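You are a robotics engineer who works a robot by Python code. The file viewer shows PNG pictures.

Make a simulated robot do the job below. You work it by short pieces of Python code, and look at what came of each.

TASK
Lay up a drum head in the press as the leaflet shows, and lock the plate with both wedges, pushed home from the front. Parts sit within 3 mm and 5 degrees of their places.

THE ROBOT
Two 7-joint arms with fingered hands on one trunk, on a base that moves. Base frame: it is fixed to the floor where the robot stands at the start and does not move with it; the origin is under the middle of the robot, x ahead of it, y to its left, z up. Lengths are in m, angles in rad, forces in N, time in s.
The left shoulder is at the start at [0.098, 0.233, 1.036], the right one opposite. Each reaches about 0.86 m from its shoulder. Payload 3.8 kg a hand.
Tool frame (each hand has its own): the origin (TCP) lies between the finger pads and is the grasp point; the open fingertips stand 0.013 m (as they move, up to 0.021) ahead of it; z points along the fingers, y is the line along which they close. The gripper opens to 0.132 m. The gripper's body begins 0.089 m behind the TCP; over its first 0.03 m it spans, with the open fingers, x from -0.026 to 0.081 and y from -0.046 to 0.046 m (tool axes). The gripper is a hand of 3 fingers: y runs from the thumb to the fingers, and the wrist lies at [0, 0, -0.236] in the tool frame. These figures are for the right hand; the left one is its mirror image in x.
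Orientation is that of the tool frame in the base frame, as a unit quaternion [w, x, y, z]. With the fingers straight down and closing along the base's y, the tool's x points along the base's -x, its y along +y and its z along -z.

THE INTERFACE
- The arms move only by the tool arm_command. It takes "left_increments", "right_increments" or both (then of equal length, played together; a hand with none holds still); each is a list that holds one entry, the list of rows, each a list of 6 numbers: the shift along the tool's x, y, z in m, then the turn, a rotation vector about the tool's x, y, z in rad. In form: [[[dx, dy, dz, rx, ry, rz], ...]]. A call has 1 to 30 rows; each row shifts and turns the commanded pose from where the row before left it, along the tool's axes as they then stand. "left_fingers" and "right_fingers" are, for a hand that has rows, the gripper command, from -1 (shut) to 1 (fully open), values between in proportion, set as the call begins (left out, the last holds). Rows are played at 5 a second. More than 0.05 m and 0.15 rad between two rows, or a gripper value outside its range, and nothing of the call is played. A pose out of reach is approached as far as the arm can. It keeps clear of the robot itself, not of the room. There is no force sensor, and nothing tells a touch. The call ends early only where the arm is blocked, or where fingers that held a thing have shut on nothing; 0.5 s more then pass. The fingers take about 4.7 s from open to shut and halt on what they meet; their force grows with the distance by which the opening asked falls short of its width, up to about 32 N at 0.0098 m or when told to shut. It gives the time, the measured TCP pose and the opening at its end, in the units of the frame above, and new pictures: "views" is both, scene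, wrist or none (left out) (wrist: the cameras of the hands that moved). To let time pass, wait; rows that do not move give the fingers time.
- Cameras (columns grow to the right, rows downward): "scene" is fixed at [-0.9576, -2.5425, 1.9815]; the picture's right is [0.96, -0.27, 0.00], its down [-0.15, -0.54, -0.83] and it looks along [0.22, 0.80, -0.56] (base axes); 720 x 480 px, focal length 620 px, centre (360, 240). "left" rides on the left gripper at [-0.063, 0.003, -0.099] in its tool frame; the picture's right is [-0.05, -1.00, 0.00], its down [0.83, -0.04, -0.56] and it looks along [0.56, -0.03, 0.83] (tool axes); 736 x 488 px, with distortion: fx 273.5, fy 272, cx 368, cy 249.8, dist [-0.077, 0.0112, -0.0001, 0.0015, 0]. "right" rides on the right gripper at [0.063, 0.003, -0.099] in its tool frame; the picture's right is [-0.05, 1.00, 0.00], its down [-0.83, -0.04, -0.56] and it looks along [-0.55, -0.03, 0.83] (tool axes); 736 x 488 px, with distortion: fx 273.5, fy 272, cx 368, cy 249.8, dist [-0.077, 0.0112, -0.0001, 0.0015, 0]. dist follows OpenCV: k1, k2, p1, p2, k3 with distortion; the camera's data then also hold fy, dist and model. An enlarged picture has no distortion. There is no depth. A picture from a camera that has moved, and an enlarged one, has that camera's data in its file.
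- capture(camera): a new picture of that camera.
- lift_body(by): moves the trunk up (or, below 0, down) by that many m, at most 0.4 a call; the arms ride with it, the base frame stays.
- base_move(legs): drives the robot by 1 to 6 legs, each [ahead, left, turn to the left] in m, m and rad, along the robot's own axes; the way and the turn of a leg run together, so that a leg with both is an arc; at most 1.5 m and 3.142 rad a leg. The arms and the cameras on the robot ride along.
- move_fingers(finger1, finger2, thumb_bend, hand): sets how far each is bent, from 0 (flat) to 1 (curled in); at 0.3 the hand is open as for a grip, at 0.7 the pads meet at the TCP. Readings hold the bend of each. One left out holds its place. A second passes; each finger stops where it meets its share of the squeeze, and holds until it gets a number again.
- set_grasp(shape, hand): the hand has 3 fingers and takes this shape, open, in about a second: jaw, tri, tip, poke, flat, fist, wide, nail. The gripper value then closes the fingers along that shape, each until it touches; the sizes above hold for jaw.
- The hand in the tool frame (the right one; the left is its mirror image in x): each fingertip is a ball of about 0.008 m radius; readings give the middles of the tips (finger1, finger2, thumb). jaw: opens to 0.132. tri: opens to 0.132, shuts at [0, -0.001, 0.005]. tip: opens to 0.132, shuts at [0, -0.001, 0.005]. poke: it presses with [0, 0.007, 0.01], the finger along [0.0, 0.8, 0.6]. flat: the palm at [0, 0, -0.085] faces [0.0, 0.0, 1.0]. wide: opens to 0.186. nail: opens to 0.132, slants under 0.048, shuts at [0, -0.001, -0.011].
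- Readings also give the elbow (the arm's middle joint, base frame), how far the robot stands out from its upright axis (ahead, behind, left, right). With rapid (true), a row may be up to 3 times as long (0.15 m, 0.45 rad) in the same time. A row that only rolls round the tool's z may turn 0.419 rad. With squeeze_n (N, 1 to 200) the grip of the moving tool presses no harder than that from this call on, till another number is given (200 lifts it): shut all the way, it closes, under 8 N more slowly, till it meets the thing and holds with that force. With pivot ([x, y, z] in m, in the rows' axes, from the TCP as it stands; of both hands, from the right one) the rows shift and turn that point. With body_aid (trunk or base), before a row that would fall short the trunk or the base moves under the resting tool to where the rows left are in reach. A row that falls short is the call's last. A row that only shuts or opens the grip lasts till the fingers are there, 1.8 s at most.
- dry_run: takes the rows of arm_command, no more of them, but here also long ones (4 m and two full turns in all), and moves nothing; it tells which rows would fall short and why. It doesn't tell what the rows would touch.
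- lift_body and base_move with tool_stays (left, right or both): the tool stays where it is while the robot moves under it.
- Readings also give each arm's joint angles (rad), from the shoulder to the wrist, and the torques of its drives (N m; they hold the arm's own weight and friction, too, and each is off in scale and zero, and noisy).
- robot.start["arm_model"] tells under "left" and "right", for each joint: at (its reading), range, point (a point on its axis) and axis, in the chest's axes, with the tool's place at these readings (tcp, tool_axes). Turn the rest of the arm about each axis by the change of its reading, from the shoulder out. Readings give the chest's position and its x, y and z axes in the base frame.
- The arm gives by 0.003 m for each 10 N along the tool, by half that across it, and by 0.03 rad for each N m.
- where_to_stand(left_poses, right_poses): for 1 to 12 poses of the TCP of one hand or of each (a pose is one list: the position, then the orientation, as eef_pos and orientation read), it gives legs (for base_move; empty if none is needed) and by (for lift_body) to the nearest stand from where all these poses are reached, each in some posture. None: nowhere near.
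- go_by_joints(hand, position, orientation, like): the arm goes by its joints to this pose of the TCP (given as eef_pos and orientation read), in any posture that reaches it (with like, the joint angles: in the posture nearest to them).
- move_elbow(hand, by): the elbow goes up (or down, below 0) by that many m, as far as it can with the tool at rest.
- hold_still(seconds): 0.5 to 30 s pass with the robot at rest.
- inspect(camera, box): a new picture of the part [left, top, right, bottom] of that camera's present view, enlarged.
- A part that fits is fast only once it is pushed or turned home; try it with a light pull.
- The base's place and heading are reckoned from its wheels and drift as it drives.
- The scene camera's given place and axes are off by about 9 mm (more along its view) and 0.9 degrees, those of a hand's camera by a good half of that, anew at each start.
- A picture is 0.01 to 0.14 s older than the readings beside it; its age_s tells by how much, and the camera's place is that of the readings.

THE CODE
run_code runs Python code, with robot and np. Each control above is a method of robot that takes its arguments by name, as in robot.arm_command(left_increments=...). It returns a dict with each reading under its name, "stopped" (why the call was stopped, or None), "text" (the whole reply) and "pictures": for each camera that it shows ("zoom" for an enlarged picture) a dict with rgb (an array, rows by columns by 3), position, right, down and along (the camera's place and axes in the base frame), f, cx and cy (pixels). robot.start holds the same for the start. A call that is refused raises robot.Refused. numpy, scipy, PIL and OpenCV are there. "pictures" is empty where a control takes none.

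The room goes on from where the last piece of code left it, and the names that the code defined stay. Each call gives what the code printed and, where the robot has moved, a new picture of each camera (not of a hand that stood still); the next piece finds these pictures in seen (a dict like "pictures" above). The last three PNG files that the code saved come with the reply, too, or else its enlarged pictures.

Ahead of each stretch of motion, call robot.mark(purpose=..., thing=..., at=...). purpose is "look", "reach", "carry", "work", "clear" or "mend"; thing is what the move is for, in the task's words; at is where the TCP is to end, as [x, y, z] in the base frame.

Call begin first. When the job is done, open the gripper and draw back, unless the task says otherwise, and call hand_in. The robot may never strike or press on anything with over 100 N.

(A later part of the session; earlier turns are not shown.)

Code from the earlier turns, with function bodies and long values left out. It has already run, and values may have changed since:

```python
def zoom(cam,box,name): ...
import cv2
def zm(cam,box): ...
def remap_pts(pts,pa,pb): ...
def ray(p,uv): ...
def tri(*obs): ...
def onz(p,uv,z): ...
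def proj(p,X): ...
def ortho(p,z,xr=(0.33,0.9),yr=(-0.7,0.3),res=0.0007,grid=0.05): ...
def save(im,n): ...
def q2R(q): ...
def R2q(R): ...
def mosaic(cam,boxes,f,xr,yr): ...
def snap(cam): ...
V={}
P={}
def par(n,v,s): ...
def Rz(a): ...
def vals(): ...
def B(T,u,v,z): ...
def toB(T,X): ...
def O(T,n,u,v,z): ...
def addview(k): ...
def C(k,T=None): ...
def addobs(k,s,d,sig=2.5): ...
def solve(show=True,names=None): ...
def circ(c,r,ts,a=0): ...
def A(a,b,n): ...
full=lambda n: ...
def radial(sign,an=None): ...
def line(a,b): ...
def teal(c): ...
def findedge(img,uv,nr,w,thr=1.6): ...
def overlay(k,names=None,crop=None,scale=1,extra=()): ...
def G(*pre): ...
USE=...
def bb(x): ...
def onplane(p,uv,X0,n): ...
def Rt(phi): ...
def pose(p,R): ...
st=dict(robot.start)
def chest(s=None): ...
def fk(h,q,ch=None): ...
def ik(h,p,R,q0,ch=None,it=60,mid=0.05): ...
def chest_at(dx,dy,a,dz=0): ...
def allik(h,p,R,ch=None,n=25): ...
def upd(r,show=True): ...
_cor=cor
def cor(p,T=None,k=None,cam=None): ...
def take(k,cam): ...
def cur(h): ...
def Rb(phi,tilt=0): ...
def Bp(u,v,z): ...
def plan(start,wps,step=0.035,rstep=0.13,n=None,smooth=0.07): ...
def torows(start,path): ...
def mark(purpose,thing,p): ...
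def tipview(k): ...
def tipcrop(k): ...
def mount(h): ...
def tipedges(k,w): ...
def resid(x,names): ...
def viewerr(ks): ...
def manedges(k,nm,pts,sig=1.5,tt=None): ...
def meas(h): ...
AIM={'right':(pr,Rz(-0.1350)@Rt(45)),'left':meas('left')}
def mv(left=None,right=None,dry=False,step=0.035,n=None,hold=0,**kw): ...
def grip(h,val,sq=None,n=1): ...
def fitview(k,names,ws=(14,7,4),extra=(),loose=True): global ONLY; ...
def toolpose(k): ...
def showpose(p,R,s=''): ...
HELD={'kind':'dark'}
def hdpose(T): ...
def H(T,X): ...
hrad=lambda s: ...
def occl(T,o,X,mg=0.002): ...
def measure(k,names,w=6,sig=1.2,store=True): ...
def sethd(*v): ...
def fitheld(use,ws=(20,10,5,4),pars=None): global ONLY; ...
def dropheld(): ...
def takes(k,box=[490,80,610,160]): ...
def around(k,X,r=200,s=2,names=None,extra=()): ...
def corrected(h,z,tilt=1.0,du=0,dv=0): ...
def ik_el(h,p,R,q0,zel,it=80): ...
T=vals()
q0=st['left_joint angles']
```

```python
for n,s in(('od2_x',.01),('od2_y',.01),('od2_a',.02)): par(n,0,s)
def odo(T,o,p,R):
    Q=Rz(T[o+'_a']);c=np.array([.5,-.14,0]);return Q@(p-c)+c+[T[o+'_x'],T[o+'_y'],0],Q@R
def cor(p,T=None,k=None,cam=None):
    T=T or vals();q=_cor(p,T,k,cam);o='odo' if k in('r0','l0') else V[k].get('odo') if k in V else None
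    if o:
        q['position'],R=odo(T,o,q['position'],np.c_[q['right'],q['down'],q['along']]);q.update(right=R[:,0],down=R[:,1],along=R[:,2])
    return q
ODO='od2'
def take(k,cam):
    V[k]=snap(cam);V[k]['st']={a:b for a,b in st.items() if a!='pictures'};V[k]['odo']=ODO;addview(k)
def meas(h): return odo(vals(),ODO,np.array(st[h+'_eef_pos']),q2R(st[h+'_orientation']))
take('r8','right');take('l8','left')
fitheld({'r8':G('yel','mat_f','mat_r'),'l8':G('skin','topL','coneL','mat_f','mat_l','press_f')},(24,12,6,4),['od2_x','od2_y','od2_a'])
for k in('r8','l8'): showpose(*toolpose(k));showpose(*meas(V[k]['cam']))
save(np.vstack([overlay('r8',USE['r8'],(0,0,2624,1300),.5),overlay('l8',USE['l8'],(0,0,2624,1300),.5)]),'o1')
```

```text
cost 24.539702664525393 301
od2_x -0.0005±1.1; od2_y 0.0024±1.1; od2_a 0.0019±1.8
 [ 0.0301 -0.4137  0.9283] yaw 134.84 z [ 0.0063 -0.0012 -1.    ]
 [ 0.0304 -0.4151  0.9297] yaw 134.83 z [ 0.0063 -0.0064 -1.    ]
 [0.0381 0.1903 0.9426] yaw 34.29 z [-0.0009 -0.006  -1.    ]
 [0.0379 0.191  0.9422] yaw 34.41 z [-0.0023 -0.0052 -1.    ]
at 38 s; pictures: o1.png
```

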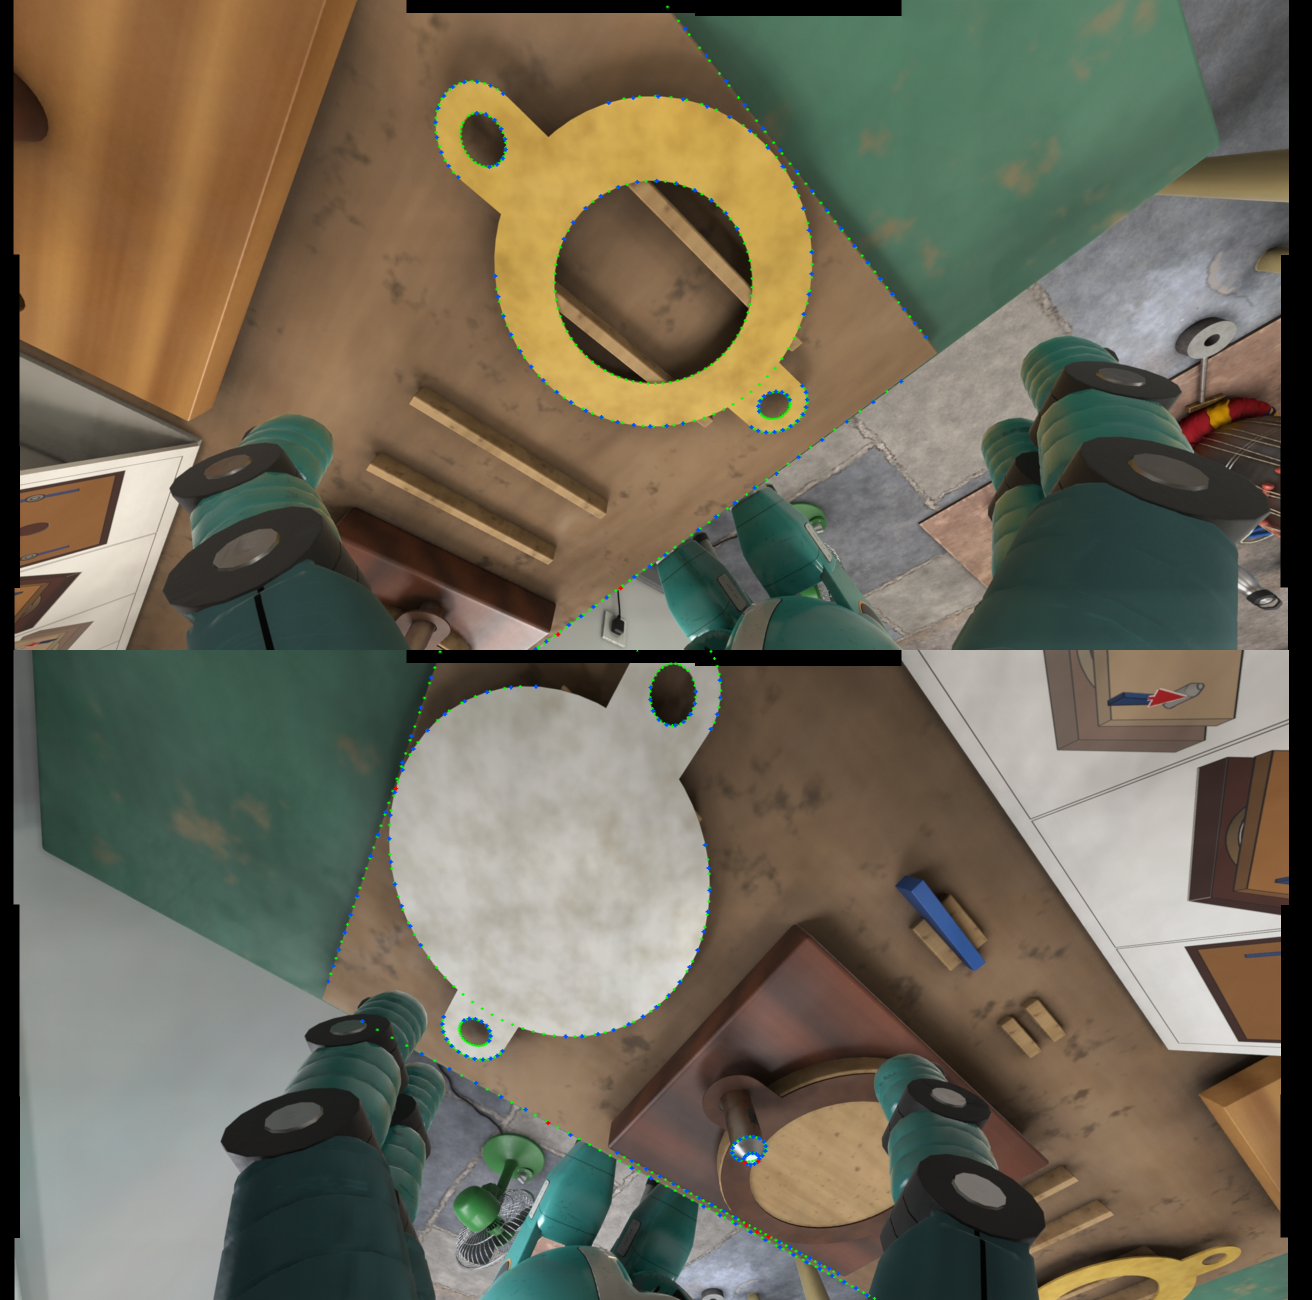

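```python
AIM['left']=toolpose('l8');AIM['right']=toolpose('r8')
T=vals();gs=O(T,'skin',0,0,.8035);gy=O(T,'yel',0,0,.8035)
wl=[(gs+[0,0,.07],Rb(45),.02),(gs,Rb(45),.014)];wr=[(gy+[0,0,.04],Rb(135),.02),(gy,Rb(135),.012)]
mv(left=wl,right=wr,dry=True)
mark('reach','skin',gs)
upd(robot.set_grasp(shape='wide',hand='left'),False)
mv(left=wl,right=wr,left_fingers=0.88)
take('l9','left');fitview('l9',G('skin','mat_f','mat_l'));showpose(*toolpose('l9'));print(bb(gs))
take('r9','right');fitview('r9',G('yel','mat_f','mat_r'));showpose(*toolpose('r9'));print(bb(gy))
```

```text
12 every row is in reach
left fingertips at the last pose, as now bent (base frame): [[0.551, 0.169, 0.799], [0.532, 0.155, 0.799], [0.632, 0.044, 0.8]]
right fingertips at the last pose, as now bent (base frame): [[0.433, -0.624, 0.812], [0.419, -0.604, 0.812], [0.58, -0.497, 0.815]]
stopped: None clock 42.3
left B [0.0268 0.2477 0.8047] yaw-ps 44.67 z [-0.0027  0.0009 -1.    ] w 0.1726 [0.1, 0.1, 0.0] q [1.758, 1.733, -1.258, 2.063, -1.429, 1.398, -0.031]
right B [ 0.0328 -0.4148  0.8037] yaw-ps 134.62 z [-0.0057 -0.0044 -1.    ] w 0.1767 [0.07, 0.08, 0.0] q [1.796, 1.637, -1.258, 2.077, -1.452, 1.431, 0.091]
base [0.0936, -0.1824, -0.14] chest [0.1443, -0.1898, 1.0255]
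left 12 rows; err mm [0.7 0.7 1.2] mrad [ 0.9  2.7 -3.8] elbow [-0.2059  0.4283  1.0881] tips [[-0.0128, 0.0953, -0.0075], [0.0118, 0.0954, -0.0081], [-0.0001, -0.0953, -0.0103]]
right 12 rows; err mm [ 1.7 -1.1  0.2] mrad [-4.4  5.7 -4.8] elbow [-0.1764 -0.6189  1.0787] tips [[0.0119, 0.0967, -0.0088], [-0.0114, 0.0956, -0.009], [0.0003, -0.0974, -0.0124]]
 [0.024  0.249  0.8045] yaw 44.70 z [-0.0016  0.0011 -1.    ]
[0.0249 0.2494 0.8035]
 [ 0.0309 -0.4109  0.8043] yaw 134.93 z [-0.004  -0.0032 -1.    ]
[ 0.0311 -0.4113  0.8035]
at 42 s; pictures: scene, right, left, 324_zoom.png, 325_zoom.png, 326_zoom.png
```

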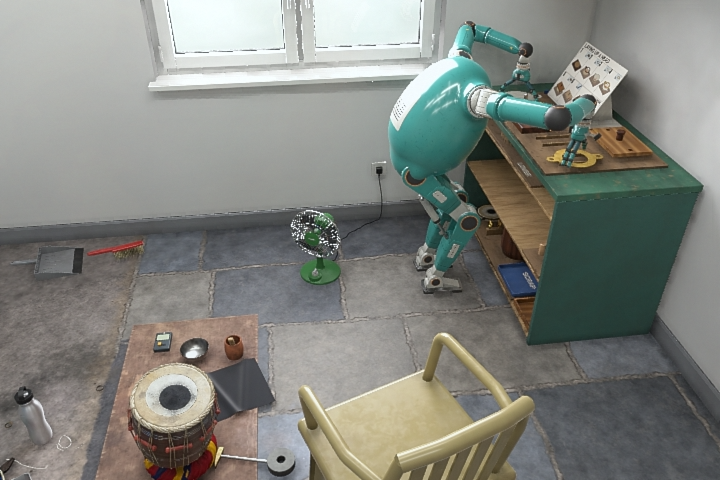

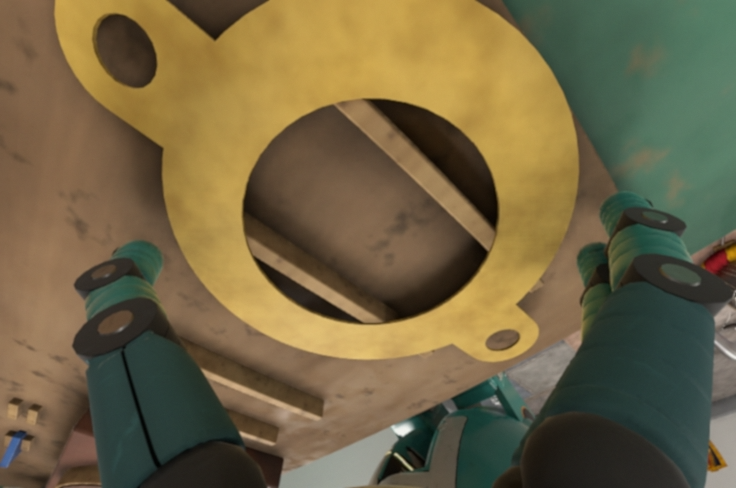

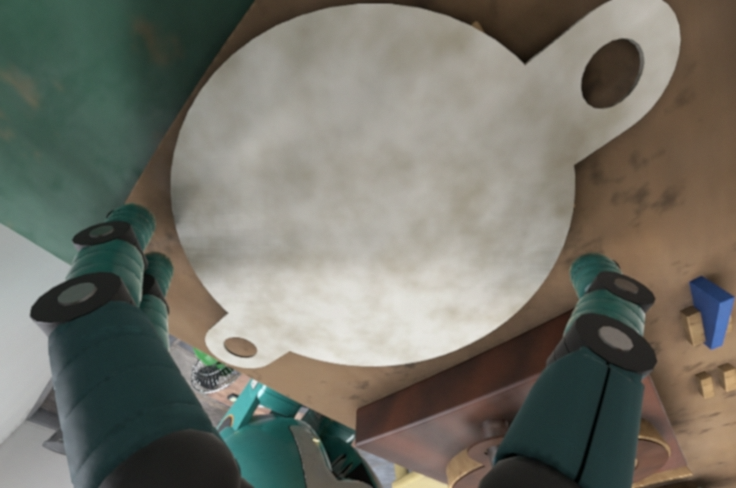

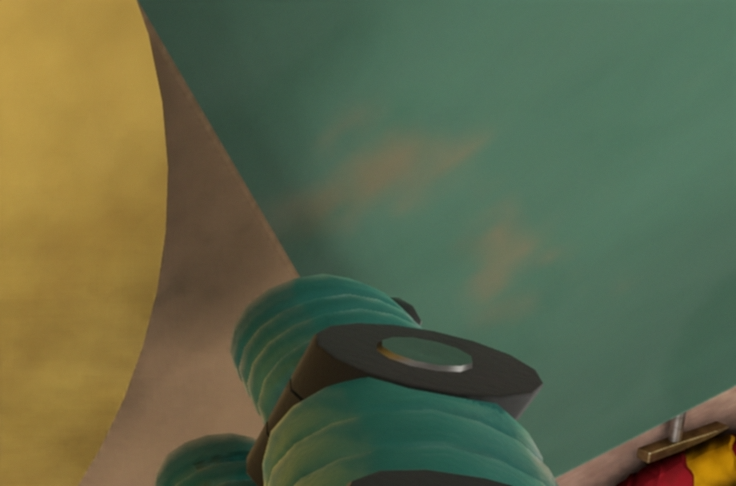

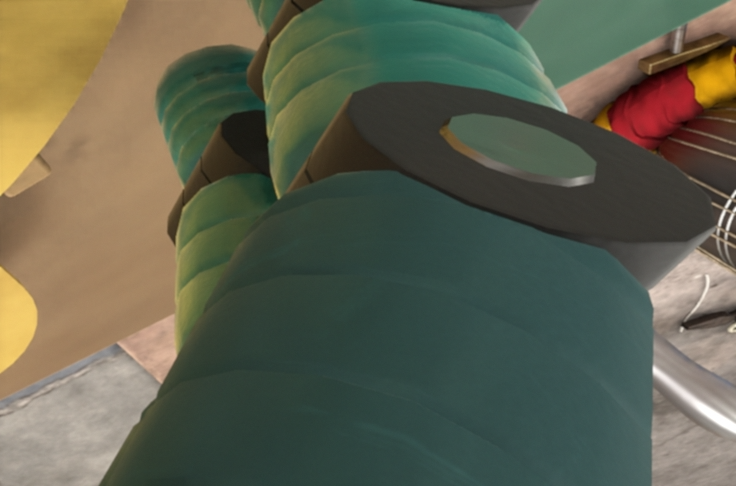

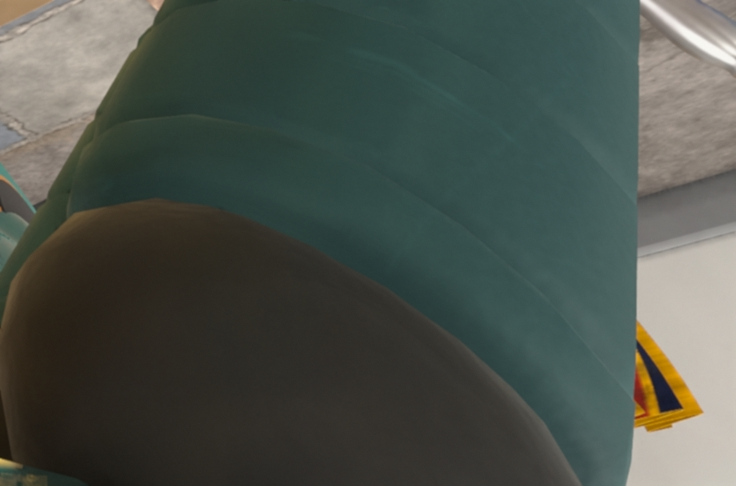

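```python
AIM['left']=toolpose('l9');AIM['right']=toolpose('r9')
grip('left',-1,8)
mark('carry','skin',Bp(0,0,.84))
mv(left=[(AIM['left'][0]+[0,0,.02],AIM['left'][1],.008)])
zoom('scene',[485,70,560,120],'o1');
```

```text
grip None 43.7 0.1587 [0.16, 0.17, 0.14] [[-0.0119, 0.0894, -0.0043], [0.0124, 0.0878, -0.0043], [0.0003, -0.0865, -0.0033]] [0.0267 0.2467 0.8058]
stopped: stopped in row 5 (left hand): the held thing left the tool; the commanded pose is now the measured one clock 45.0
left B [0.0282 0.2463 0.8253] yaw-ps 44.67 z [ 0.  0. -1.] w 0.1428 [0.25, 0.25, 0.25] q [1.787, 1.74, -1.227, 2.058, -1.396, 1.449, -0.035]
right B [ 0.0329 -0.4149  0.8037] yaw-ps 134.62 z [-0.0057 -0.0044 -1.    ] w 0.1767 [0.07, 0.08, 0.0] q [1.796, 1.637, -1.258, 2.077, -1.452, 1.431, 0.091]
base [0.0936, -0.1824, -0.14] chest [0.1443, -0.1898, 1.0255]
left 5 rows; err mm [ 3.  -0.3  0.8] mrad [-1.1 -1.6  1.4] elbow [-0.2089  0.4291  1.093 ] tips [[-0.0111, 0.0789, 0.0018], [0.0112, 0.079, 0.0019], [-0.0002, -0.0764, 0.0032]]
at 46 s; pictures: scene, left, o1.png
```

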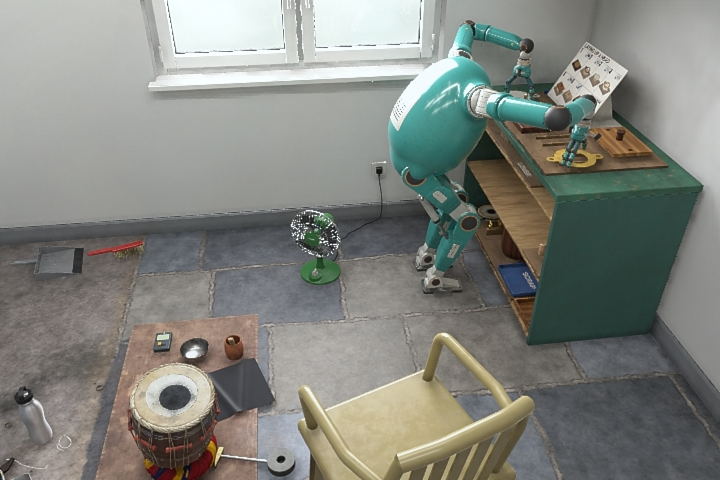

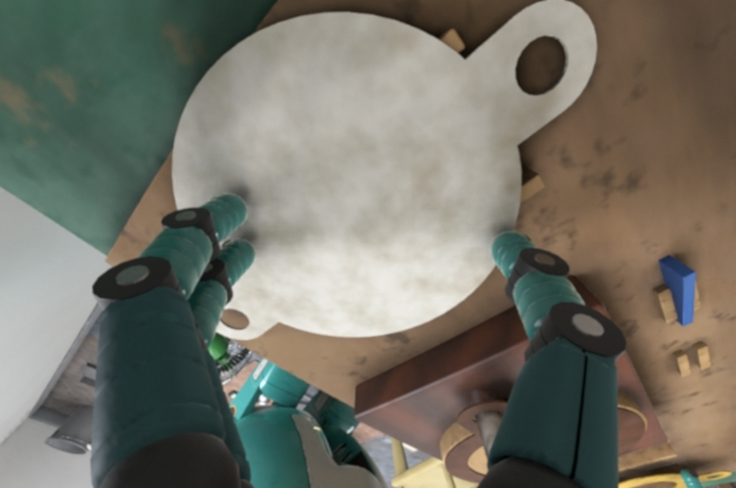

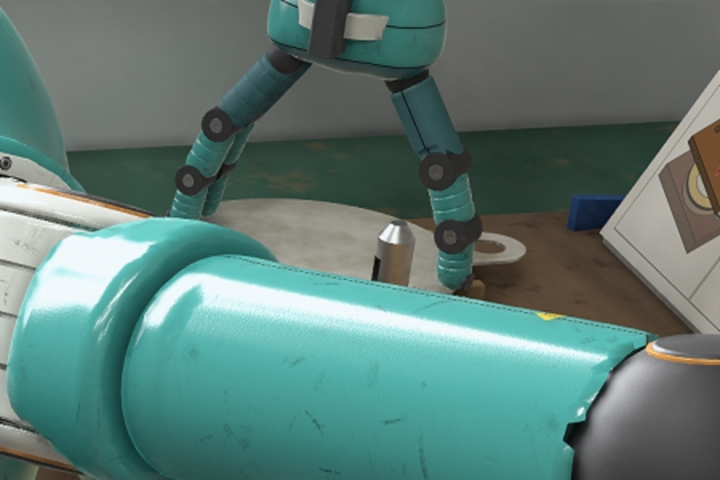

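```python
take('l10','left');HELD['kind']='skin';c=C('l10')
raw=cor(dict(seen['left'],cam='left'),k='l10')
a=bb(onz(raw,(541,65),.809));b=bb(onz(raw,(235,319),.809));print(a,b,np.linalg.norm(a-b))
sethd(*((a+b)/2),np.arctan2(a[1]-b[1],a[0]-b[0])-np.pi/2,0,0)
fitheld({'l10':G('hd_o','hd_h','hd_l','mat_f','mat_l')},(16,8,4))
showpose(*toolpose('l10'));showpose(*meas('left'))
save(overlay('l10',USE['l10'],None,.55),'o1')
```

```text
[0.1182 0.2589 0.809 ] [-0.0795  0.2571  0.809 ] 0.19770819406387788
cost 5.442788802165669 95
hd_u 0.0178±1.2; hd_v 0.2569±0.3; hd_z 0.8088±0.9; hd_a -1.5637±1.4; hd_ru 0.0030±2.2; hd_rv 0.0007±2.8
 [0.0248 0.2473 0.8243] yaw 44.76 z [-0.0024  0.0044 -1.    ]
 [0.0269 0.2488 0.8253] yaw 44.78 z [ 0.  0. -1.]
at 50 s; pictures: o1.png
```

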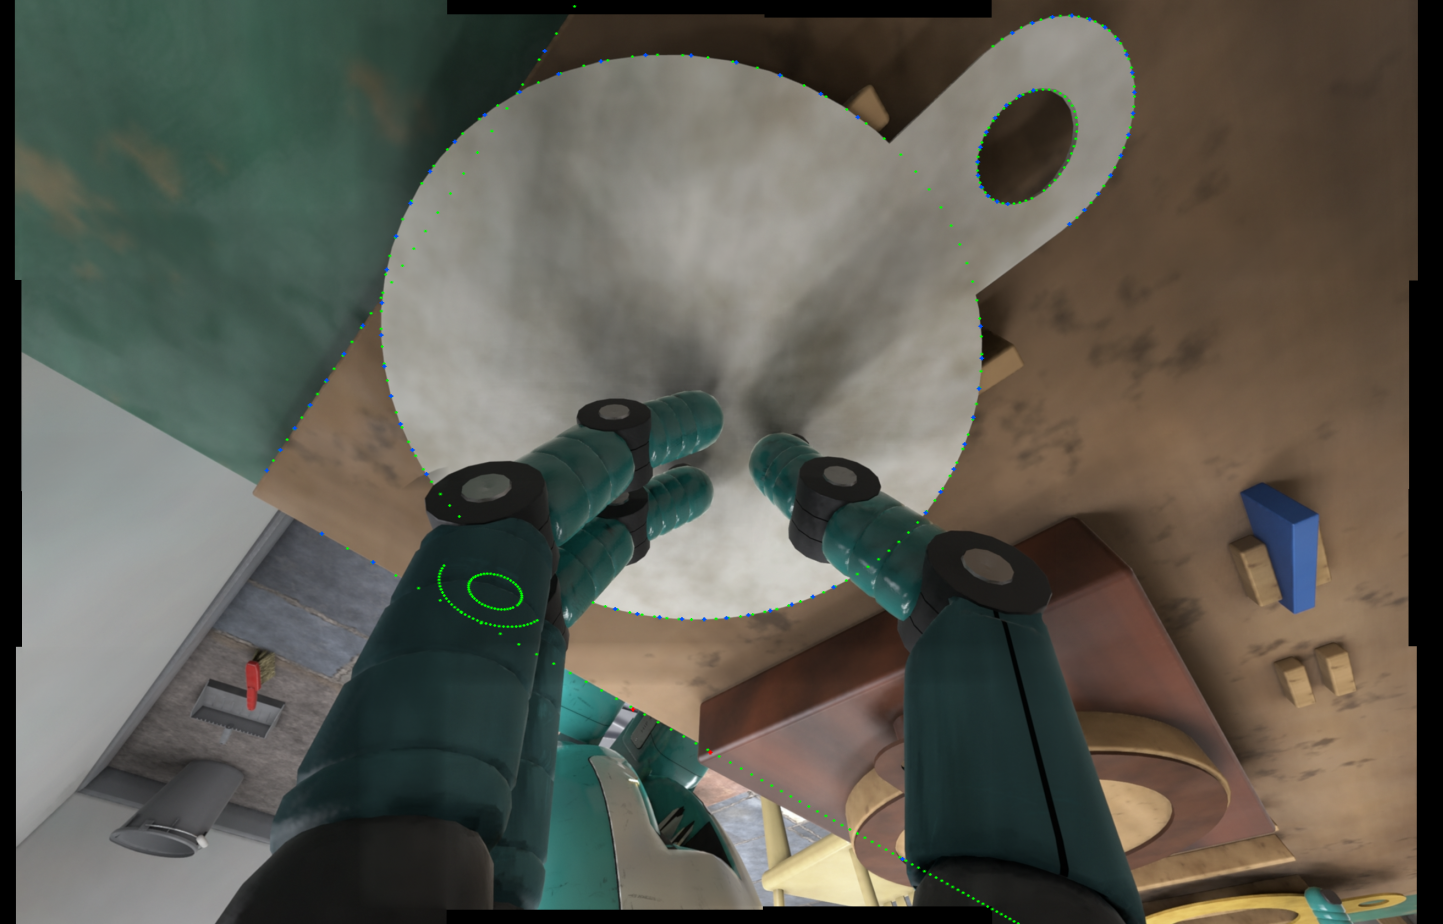

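```python
T=vals();dropheld();AIM['left']=toolpose('l10')
gs=Bp(T['hd_u'],T['hd_v'],.800)
mark('mend','skin',gs)
mv(left=[(gs+[0,0,.037],Rb(45))],left_fingers=0.9)
while st['left_width']<0.173: 
    w0=st['left_width'];grip('left',0.9,n=3)
    if abs(st['left_width']-w0)<1e-3: break
if st['left_width']>0.173:
    mv(left=[(gs,Rb(45),.01)])
    take('l11','left');fitheld({'l11':G('hd_o','hd_h','hd_l','mat_f','mat_l')},(16,8,4),['hd_a']);showpose(*toolpose('l11'));print(bb(gs))
    save(overlay('l11',USE['l11'],None,.55),'o1')
```

```text
stopped: None clock 50.9
left B [0.0182 0.2556 0.8369] yaw-ps 44.67 z [ 0.  0. -1.] w 0.0977 [0.38, 0.39, 0.43] q [1.794, 1.785, -1.211, 2.068, -1.368, 1.468, -0.063]
right B [ 0.0329 -0.4149  0.8036] yaw-ps 134.62 z [-0.0057 -0.0044 -1.    ] w 0.1767 [0.07, 0.08, 0.0] q [1.796, 1.637, -1.258, 2.077, -1.452, 1.431, 0.091]
base [0.0936, -0.1824, -0.14] chest [0.1444, -0.1898, 1.0255]
left 2 rows; err mm [-0.9  1.1 -0.1] mrad [ 0.   0.  -3.8] elbow [-0.2227  0.4322  1.0991] tips [[-0.0124, 0.0609, 0.0063], [0.0119, 0.0605, 0.0062], [0.0003, -0.0606, 0.0048]]
grip None 52.1 0.179 [0.08, 0.08, 0.0] [[-0.0117, 0.0968, -0.0089], [0.0124, 0.0975, -0.0094], [-0.0004, -0.0975, -0.0116]] [0.0183 0.2556 0.8368]
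stopped: None clock 53.7
left B [0.0224 0.2549 0.8006] yaw-ps 44.67 z [-0.0036 -0.0018 -1.    ] w 0.179 [0.08, 0.08, 0.0] q [1.723, 1.758, -1.243, 2.072, -1.433, 1.382, -0.049]
right B [ 0.0329 -0.4149  0.8036] yaw-ps 134.62 z [-0.0057 -0.0044 -1.    ] w 0.1767 [0.07, 0.08, 0.0] q [1.796, 1.637, -1.258, 2.077, -1.452, 1.431, 0.091]
base [0.0936, -0.1824, -0.14] chest [0.1444, -0.1898, 1.0255]
left 6 rows; err mm [3.3 0.5 0.6] mrad [-1.8  3.6 -3.8] elbow [-0.2145  0.4311  1.0889] tips [[-0.0117, 0.0968, -0.0089], [0.0124, 0.0975, -0.0094], [-0.0004, -0.0975, -0.0116]]
cost 8.834064597338811 115
hd_a -1.5643±1.4
 [0.0189 0.2562 0.8007] yaw 44.74 z [-0.0022  0.0039 -1.    ]
[0.0178 0.2569 0.8   ]
at 54 s; pictures: scene, left, o1.png
```

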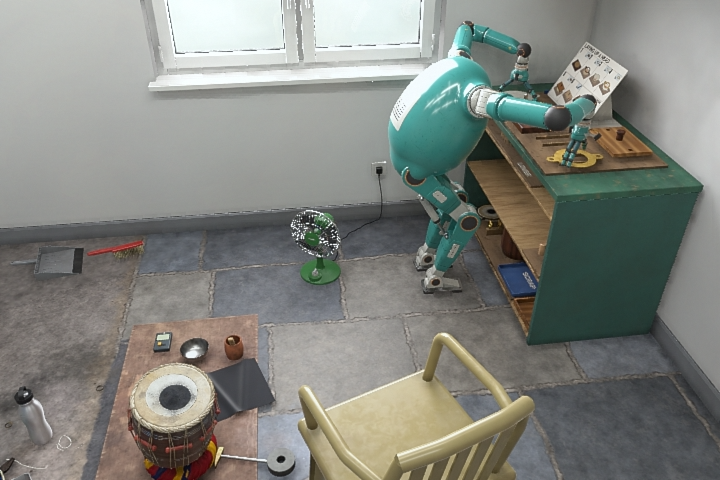

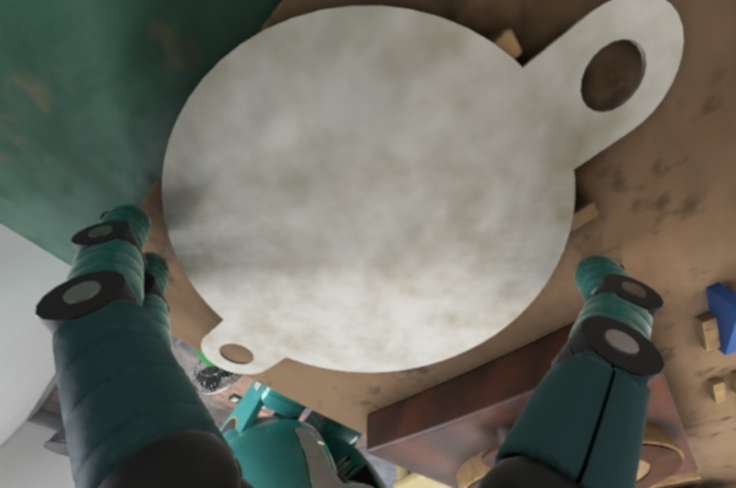

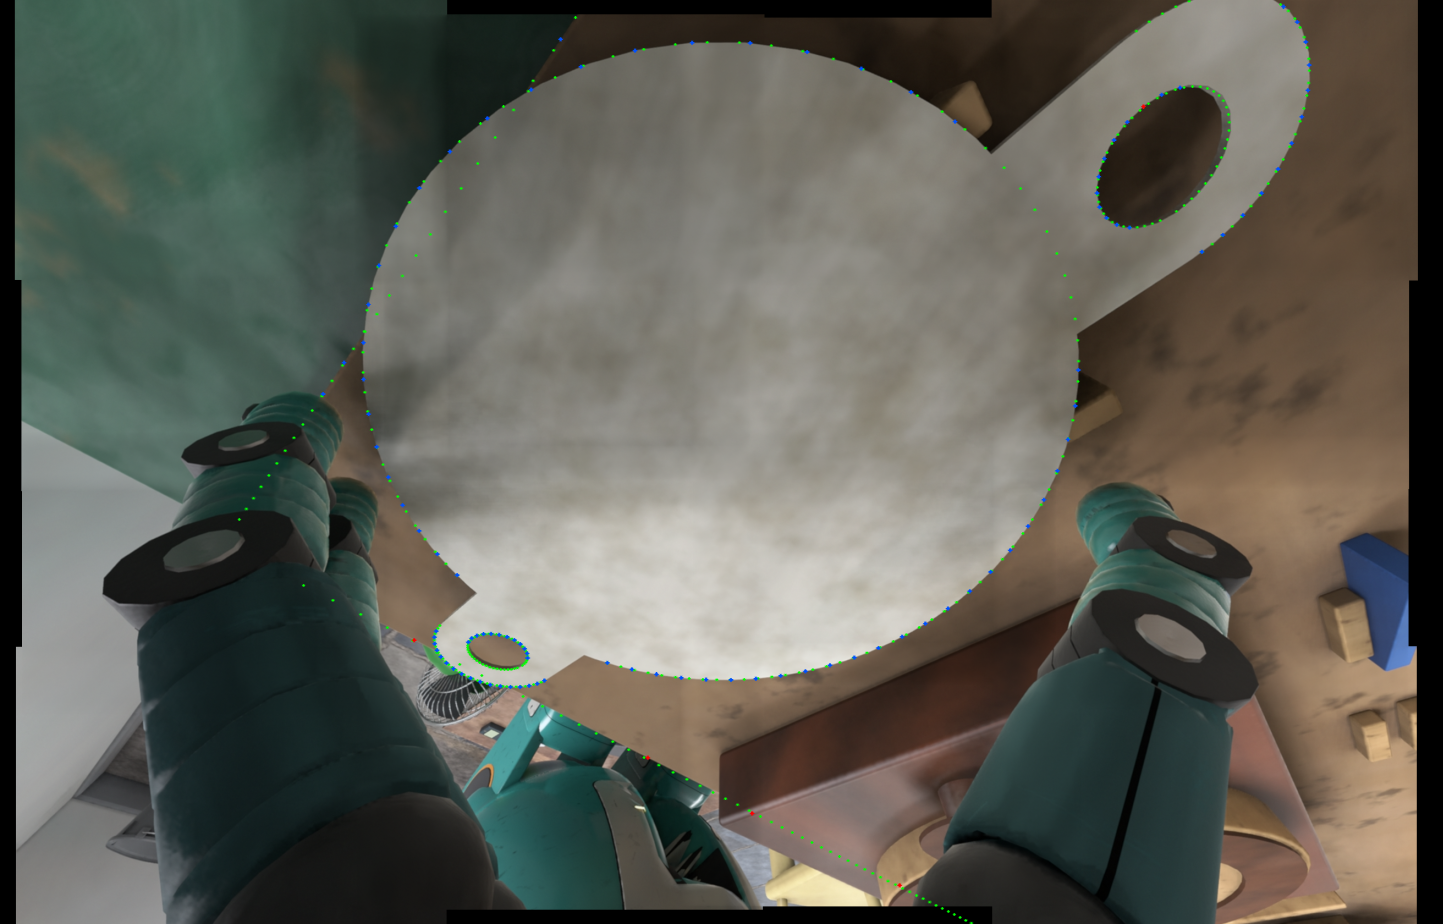

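```python
dropheld();AIM['left']=toolpose('l11');g=gs+Rb(45)[:,1]*0.001+[0,0,.0003]
mv(left=[(g,Rb(45))],left_fingers=0.85)
grip('left',-1,6,2)
take('l12','left');fitheld({'l12':G('hd_o','hd_h','hd_l','mat_f','mat_l')},(16,8,4));showpose(*toolpose('l12'))
def inhand(k):
    p,R=toolpose(k);q,Q=hdpose(vals());print('in hand',R.T@(q-p),'normal',R.T@Q[:,2],'axis',R.T@Q[:,1])
inhand('l12');dropheld()
zoom('scene',[485,70,560,120],'o1');
```

```text
stopped: None clock 54.5
left B [0.019  0.256  0.7996] yaw-ps 45.36 z [ 0.0071 -0.0098 -0.9999] w 0.1748 [0.12, 0.11, 0.0] q [1.714, 1.775, -1.243, 2.08, -1.428, 1.361, -0.051]
right B [ 0.0328 -0.4149  0.8036] yaw-ps 134.62 z [-0.0057 -0.0044 -1.    ] w 0.1767 [0.07, 0.08, 0.0] q [1.796, 1.637, -1.258, 2.077, -1.452, 1.431, 0.091]
base [0.0936, -0.1824, -0.14] chest [0.1443, -0.1898, 1.0255]
left 2 rows; err mm [ 0.6  0.8 -0.7] mrad [-9.9 -7.1  8.3] elbow [-0.2211  0.434   1.0928] tips [[-0.0122, 0.0929, -0.0072], [0.012, 0.0942, -0.0071], [-0.0009, -0.0937, -0.009]]
grip None 55.7 0.1596 [0.18, 0.18, 0.07] [[-0.0122, 0.0873, -0.0028], [0.0118, 0.0875, -0.0026], [-0.0005, -0.0899, -0.0058]] [0.0194 0.2554 0.7999]
cost 10.24544379748054 121
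hd_u 0.0175±1.3; hd_v 0.2570±1.5; hd_z 0.8071±0.9; hd_a -1.5618±2.7; hd_ru 0.0015±2.0; hd_rv 0.0010±2.8
 [0.017  0.2582 0.7986] yaw 45.55 z [ 0.0064 -0.0071 -1.    ]
in hand [ 0.0005 -0.0012 -0.0086] normal [ 0.001  -0.0113 -0.9999] axis [-0.7067 -0.7075  0.0073]
at 56 s; pictures: scene, left, o1.png
```

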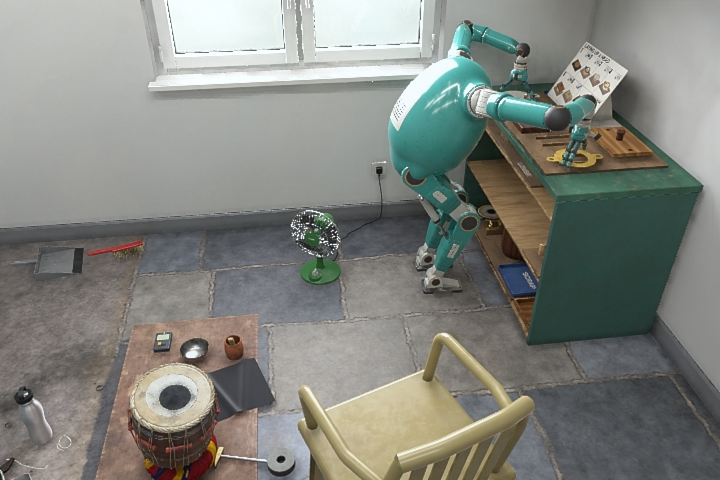

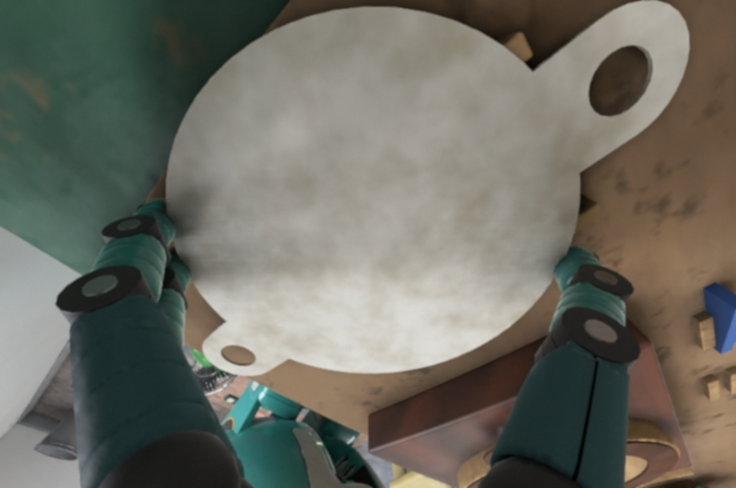

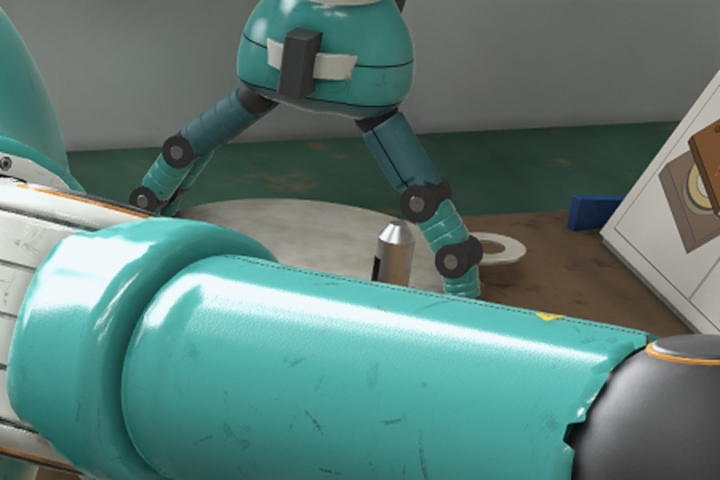

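```python
mark('carry','skin',Bp(0,0,.84))
mv(left=[(AIM['left'][0]+[0,0,.02],AIM['left'][1],.007)])
if not st['stopped']:
    take('l13','left');P['hd_z'][0]+=.02;fitheld({'l13':G('hd_o','hd_h','hd_l','mat_f','mat_l')},(16,8,4));showpose(*toolpose('l13'));inhand('l13');dropheld()
else: grip('left',0.9)
zoom('scene',[485,70,560,120],'o1');
```

```text
stopped: stopped in row 5 (left hand): the held thing left the tool; the commanded pose is now the measured one clock 57.0
left B [0.0181 0.2568 0.8193] yaw-ps 45.36 z [ 0.0089 -0.0089 -0.9999] w 0.1443 [0.25, 0.25, 0.2] q [1.74, 1.792, -1.213, 2.08, -1.393, 1.408, -0.058]
right B [ 0.0328 -0.4149  0.8037] yaw-ps 134.62 z [-0.0057 -0.0044 -1.    ] w 0.1767 [0.07, 0.08, 0.0] q [1.796, 1.637, -1.258, 2.077, -1.452, 1.431, 0.091]
base [0.0936, -0.1824, -0.14] chest [0.1443, -0.1898, 1.0255]
left 5 rows; err mm [-0.3  1.6 -1. ] mrad [-9.  -8.9  8.3] elbow [-0.2259  0.4337  1.0955] tips [[-0.0119, 0.0797, 0.0018], [0.0121, 0.08, 0.0019], [0.0004, -0.0817, 0.0011]]
grip None 58.1 0.1772 [0.08, 0.08, 0.0] [[-0.0115, 0.0968, -0.0087], [0.0125, 0.097, -0.0092], [-0.0002, -0.097, -0.0113]] [0.0181 0.2567 0.8193]
at 58 s; pictures: scene, left, o1.png
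```

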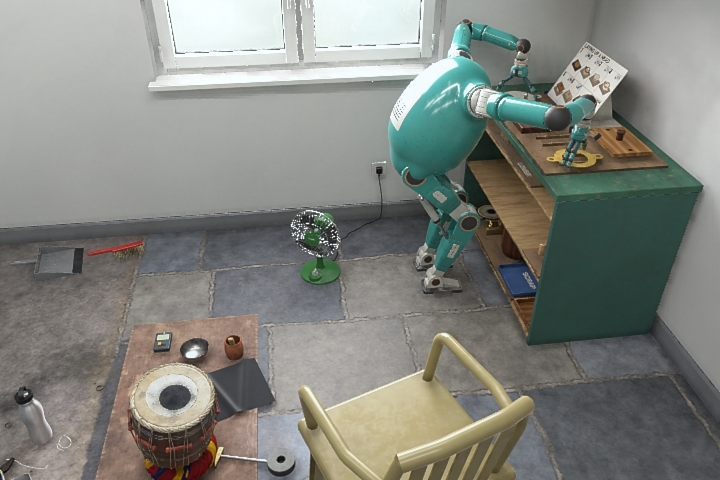

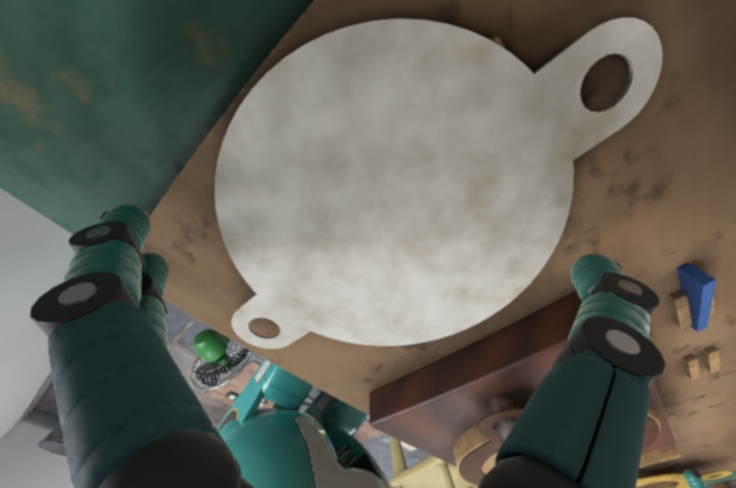

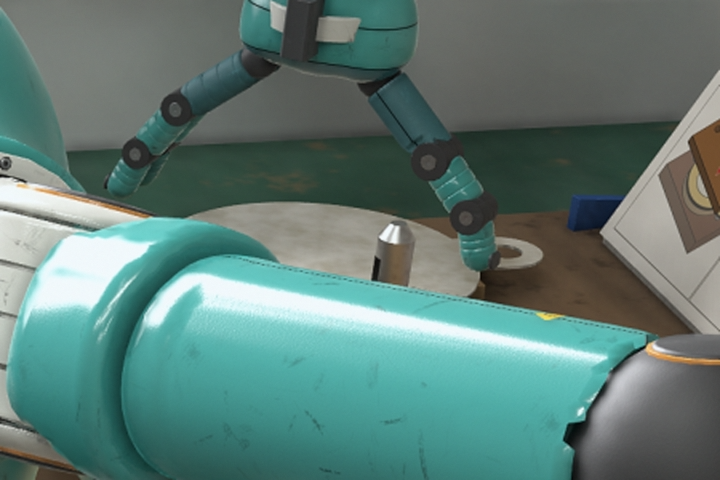

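```python
ml=dict(seen['left']);ml.update(mount('left'));ml=cor(ml,cam='left')
ex=np.array([1.,0,0])
for n,uv,x in(('f DIP',(128,224),-.0208),('f PIP',(97,286),-.0218),('t DIP',(607,278),-.01),('t PIP',(600,331),-.011)): print('wide',n,onplane(ml,uv,[x,0,0],ex))
mm=dict(V['l10']);mm.update(mount('left'));mm=cor(mm,cam='left')
for n,uv,x in(('f DIP',(614,412),-.0208),('f PIP',(486,487),-.0218),('t DIP',(840,476),-.01),('t PIP',(988,567),-.011),('f tip',(695,418),-.012),('t tip',(779,461),0)): print('shut',n,onplane(mm,np.array(uv)/.55,[x,0,0],ex))
for n,uv,x in(('f DIP',(383,414),-.0208),('f PIP',(322,513),-.0218),('t DIP',(1043,492),-.01),('t PIP',(1078,594),-.011)): print('jaw open',n,onplane(mm,np.array(uv)/.55,[x,0,0],ex))
take('l14','left');raw=cor(dict(seen['left'],cam='left'),k='l14')
a=bb(onz(raw,(607,83),.809));b=bb(onz(raw,(264,327),.809))
sethd(*((a+b)/2),np.arctan2(a[1]-b[1],a[0]-b[0])-np.pi/2,0,0)
fitheld({'l14':G('hd_o','hd_h','hd_l','mat_f','mat_l')},(16,8,4),['hd_u','hd_v','hd_a']);showpose(*toolpose('l14'));showpose(*meas('left'))
save(overlay('l14',USE['l14'],None,.55),'o1');save(overlay('l12',[],(100,600,1000,1200),1.5),'o2');dropheld()
```

```text
wide f DIP [-0.0208  0.0812 -0.0253]
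wide f PIP [-0.0218  0.0649 -0.0562]
wide t DIP [-0.01   -0.0852 -0.0272]
wide t PIP [-0.011  -0.0625 -0.053 ]
shut f DIP [-0.0208  0.0253 -0.0112]
shut f PIP [-0.0218  0.039  -0.0422]
shut t DIP [-0.01   -0.0255 -0.0153]
shut t PIP [-0.011  -0.0451 -0.0434]
shut f tip [-0.012   0.0085  0.0057]
shut t tip [ 0.     -0.0151  0.0062]
jaw open f DIP [-0.0208  0.0703 -0.018 ]
jaw open f PIP [-0.0218  0.0583 -0.0503]
jaw open t DIP [-0.01   -0.0709 -0.0175]
jaw open t PIP [-0.011  -0.0575 -0.0487]
cost 5.280351308264744 132
hd_u 0.0236±0.2; hd_v 0.2505±0.1; hd_a -1.5785±1.1
 [0.0154 0.2582 0.8195] yaw 45.19 z [ 0.0059 -0.0084 -0.9999]
 [0.0168 0.2591 0.8193] yaw 45.47 z [ 0.0081 -0.0071 -0.9999]
at 58 s; pictures: o1.png, o2.png
```

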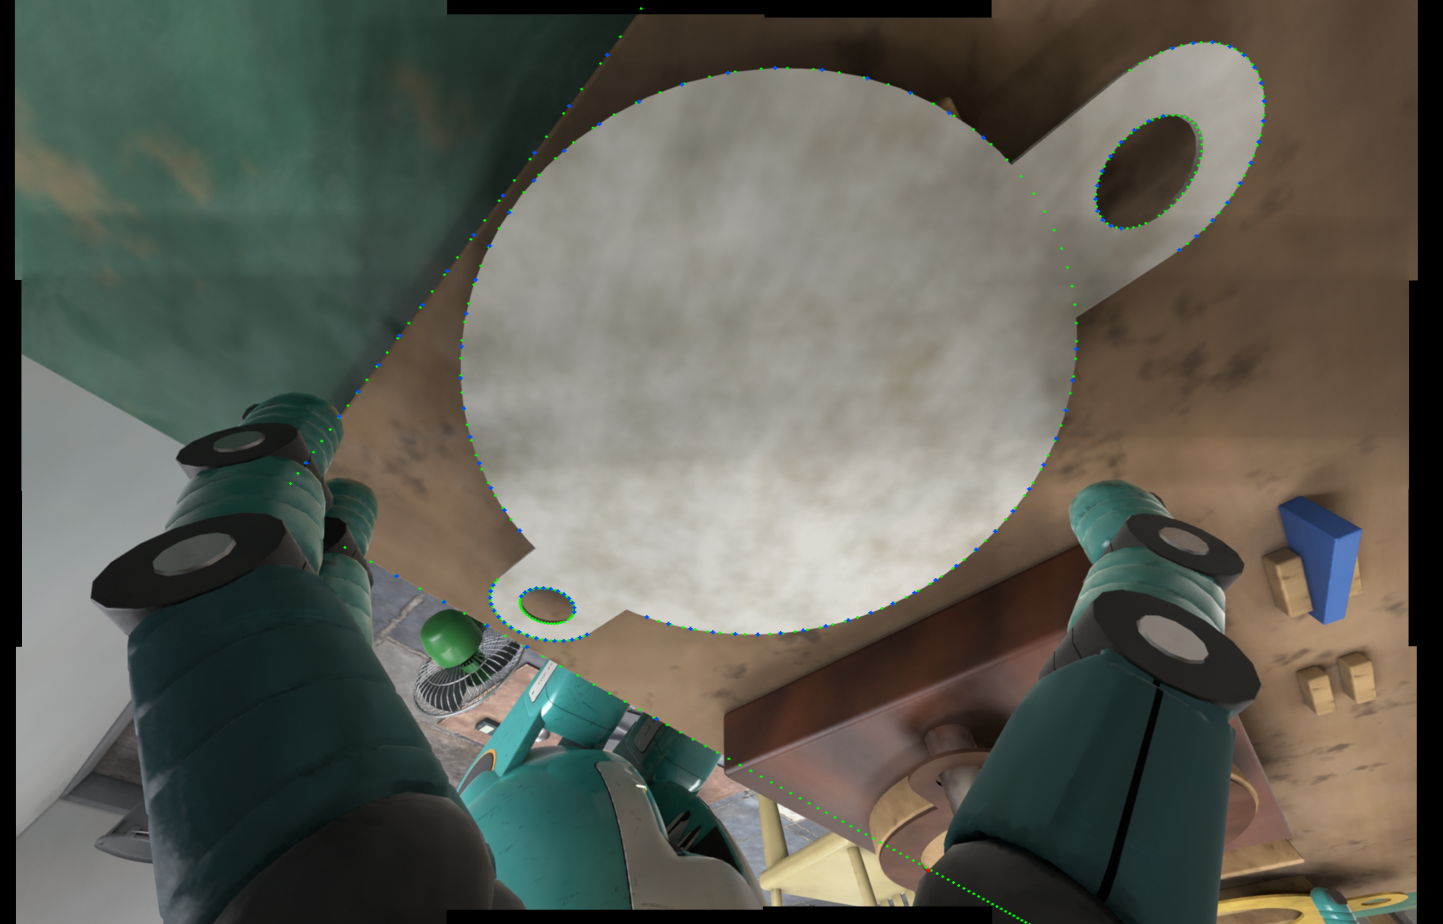

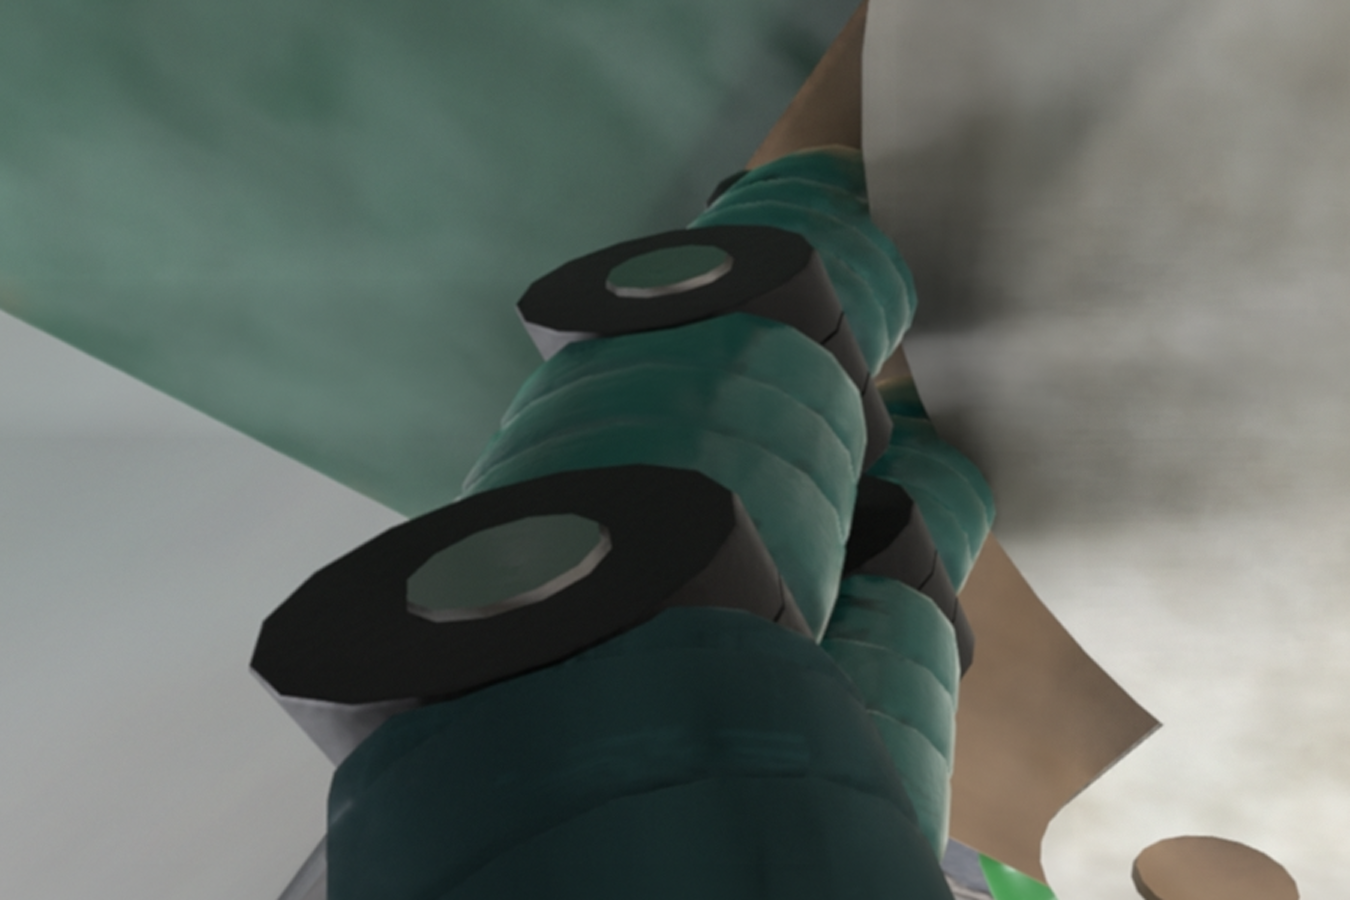

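```python
T=vals();AIM['left']=toolpose('l14');AIM['left'][0][2]+=0.0005
gs=Bp(T['hd_u'],T['hd_v'],.7992)
mark('mend','skin',gs)
mv(left=[(gs+[0,0,.012],Rb(45),.008),(gs,Rb(45),.006)],left_fingers=0.85)
grip('left',-1,20,5)
take('l15','left');fitheld({'l15':G('hd_o','hd_h','hd_l','mat_f','mat_l')},(16,8,4));showpose(*toolpose('l15'));inhand('l15');dropheld()
print(st['left_joint torques'])
zoom('scene',[485,70,560,120],'o1');
```

```text
stopped: None clock 59.6
left B [0.0251 0.2504 0.7982] yaw-ps 45.04 z [-0.0009  0.0018 -1.    ] w 0.1711 [0.11, 0.11, 0.0] q [1.714, 1.731, -1.225, 2.063, -1.442, 1.391, -0.024]
right B [ 0.0329 -0.4148  0.8037] yaw-ps 134.62 z [-0.0057 -0.0044 -1.    ] w 0.1767 [0.07, 0.08, 0.0] q [1.796, 1.637, -1.258, 2.077, -1.452, 1.431, 0.091]
base [0.0936, -0.1824, -0.14] chest [0.1443, -0.1898, 1.0255]
left 6 rows; err mm [ 0.3  2.2 -1. ] mrad [1.8 0.9 2.6] elbow [-0.2065  0.4346  1.086 ] tips [[-0.0125, 0.0942, -0.0081], [0.0129, 0.0935, -0.007], [0.0004, -0.0956, -0.0104]]
grip None 61.3 0.1632 [0.18, 0.17, 0.06] [[-0.012, 0.0869, -0.0034], [0.0125, 0.088, -0.0039], [-0.0005, -0.0872, -0.0045]] [0.0254 0.2498 0.7997]
cost 7.999441933935898 125
hd_u 0.0229±1.3; hd_v 0.2512±0.3; hd_z 0.8088±0.8; hd_a -1.5803±1.3; hd_ru -0.0024±1.7; hd_rv 0.0004±2.6
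 [0.0235 0.2506 0.8003] yaw 45.30 z [ 0.0001 -0.001  -1.    ]
in hand [-0.      0.0007 -0.0085] normal [-0.0014  0.0006 -1.    ] axis [-0.6966 -0.7174  0.0005]
[8.44, 6.54, 4.3, -0.41, 0.16, 0.01, -0.04]
at 61 s; pictures: scene, left, o1.png
```

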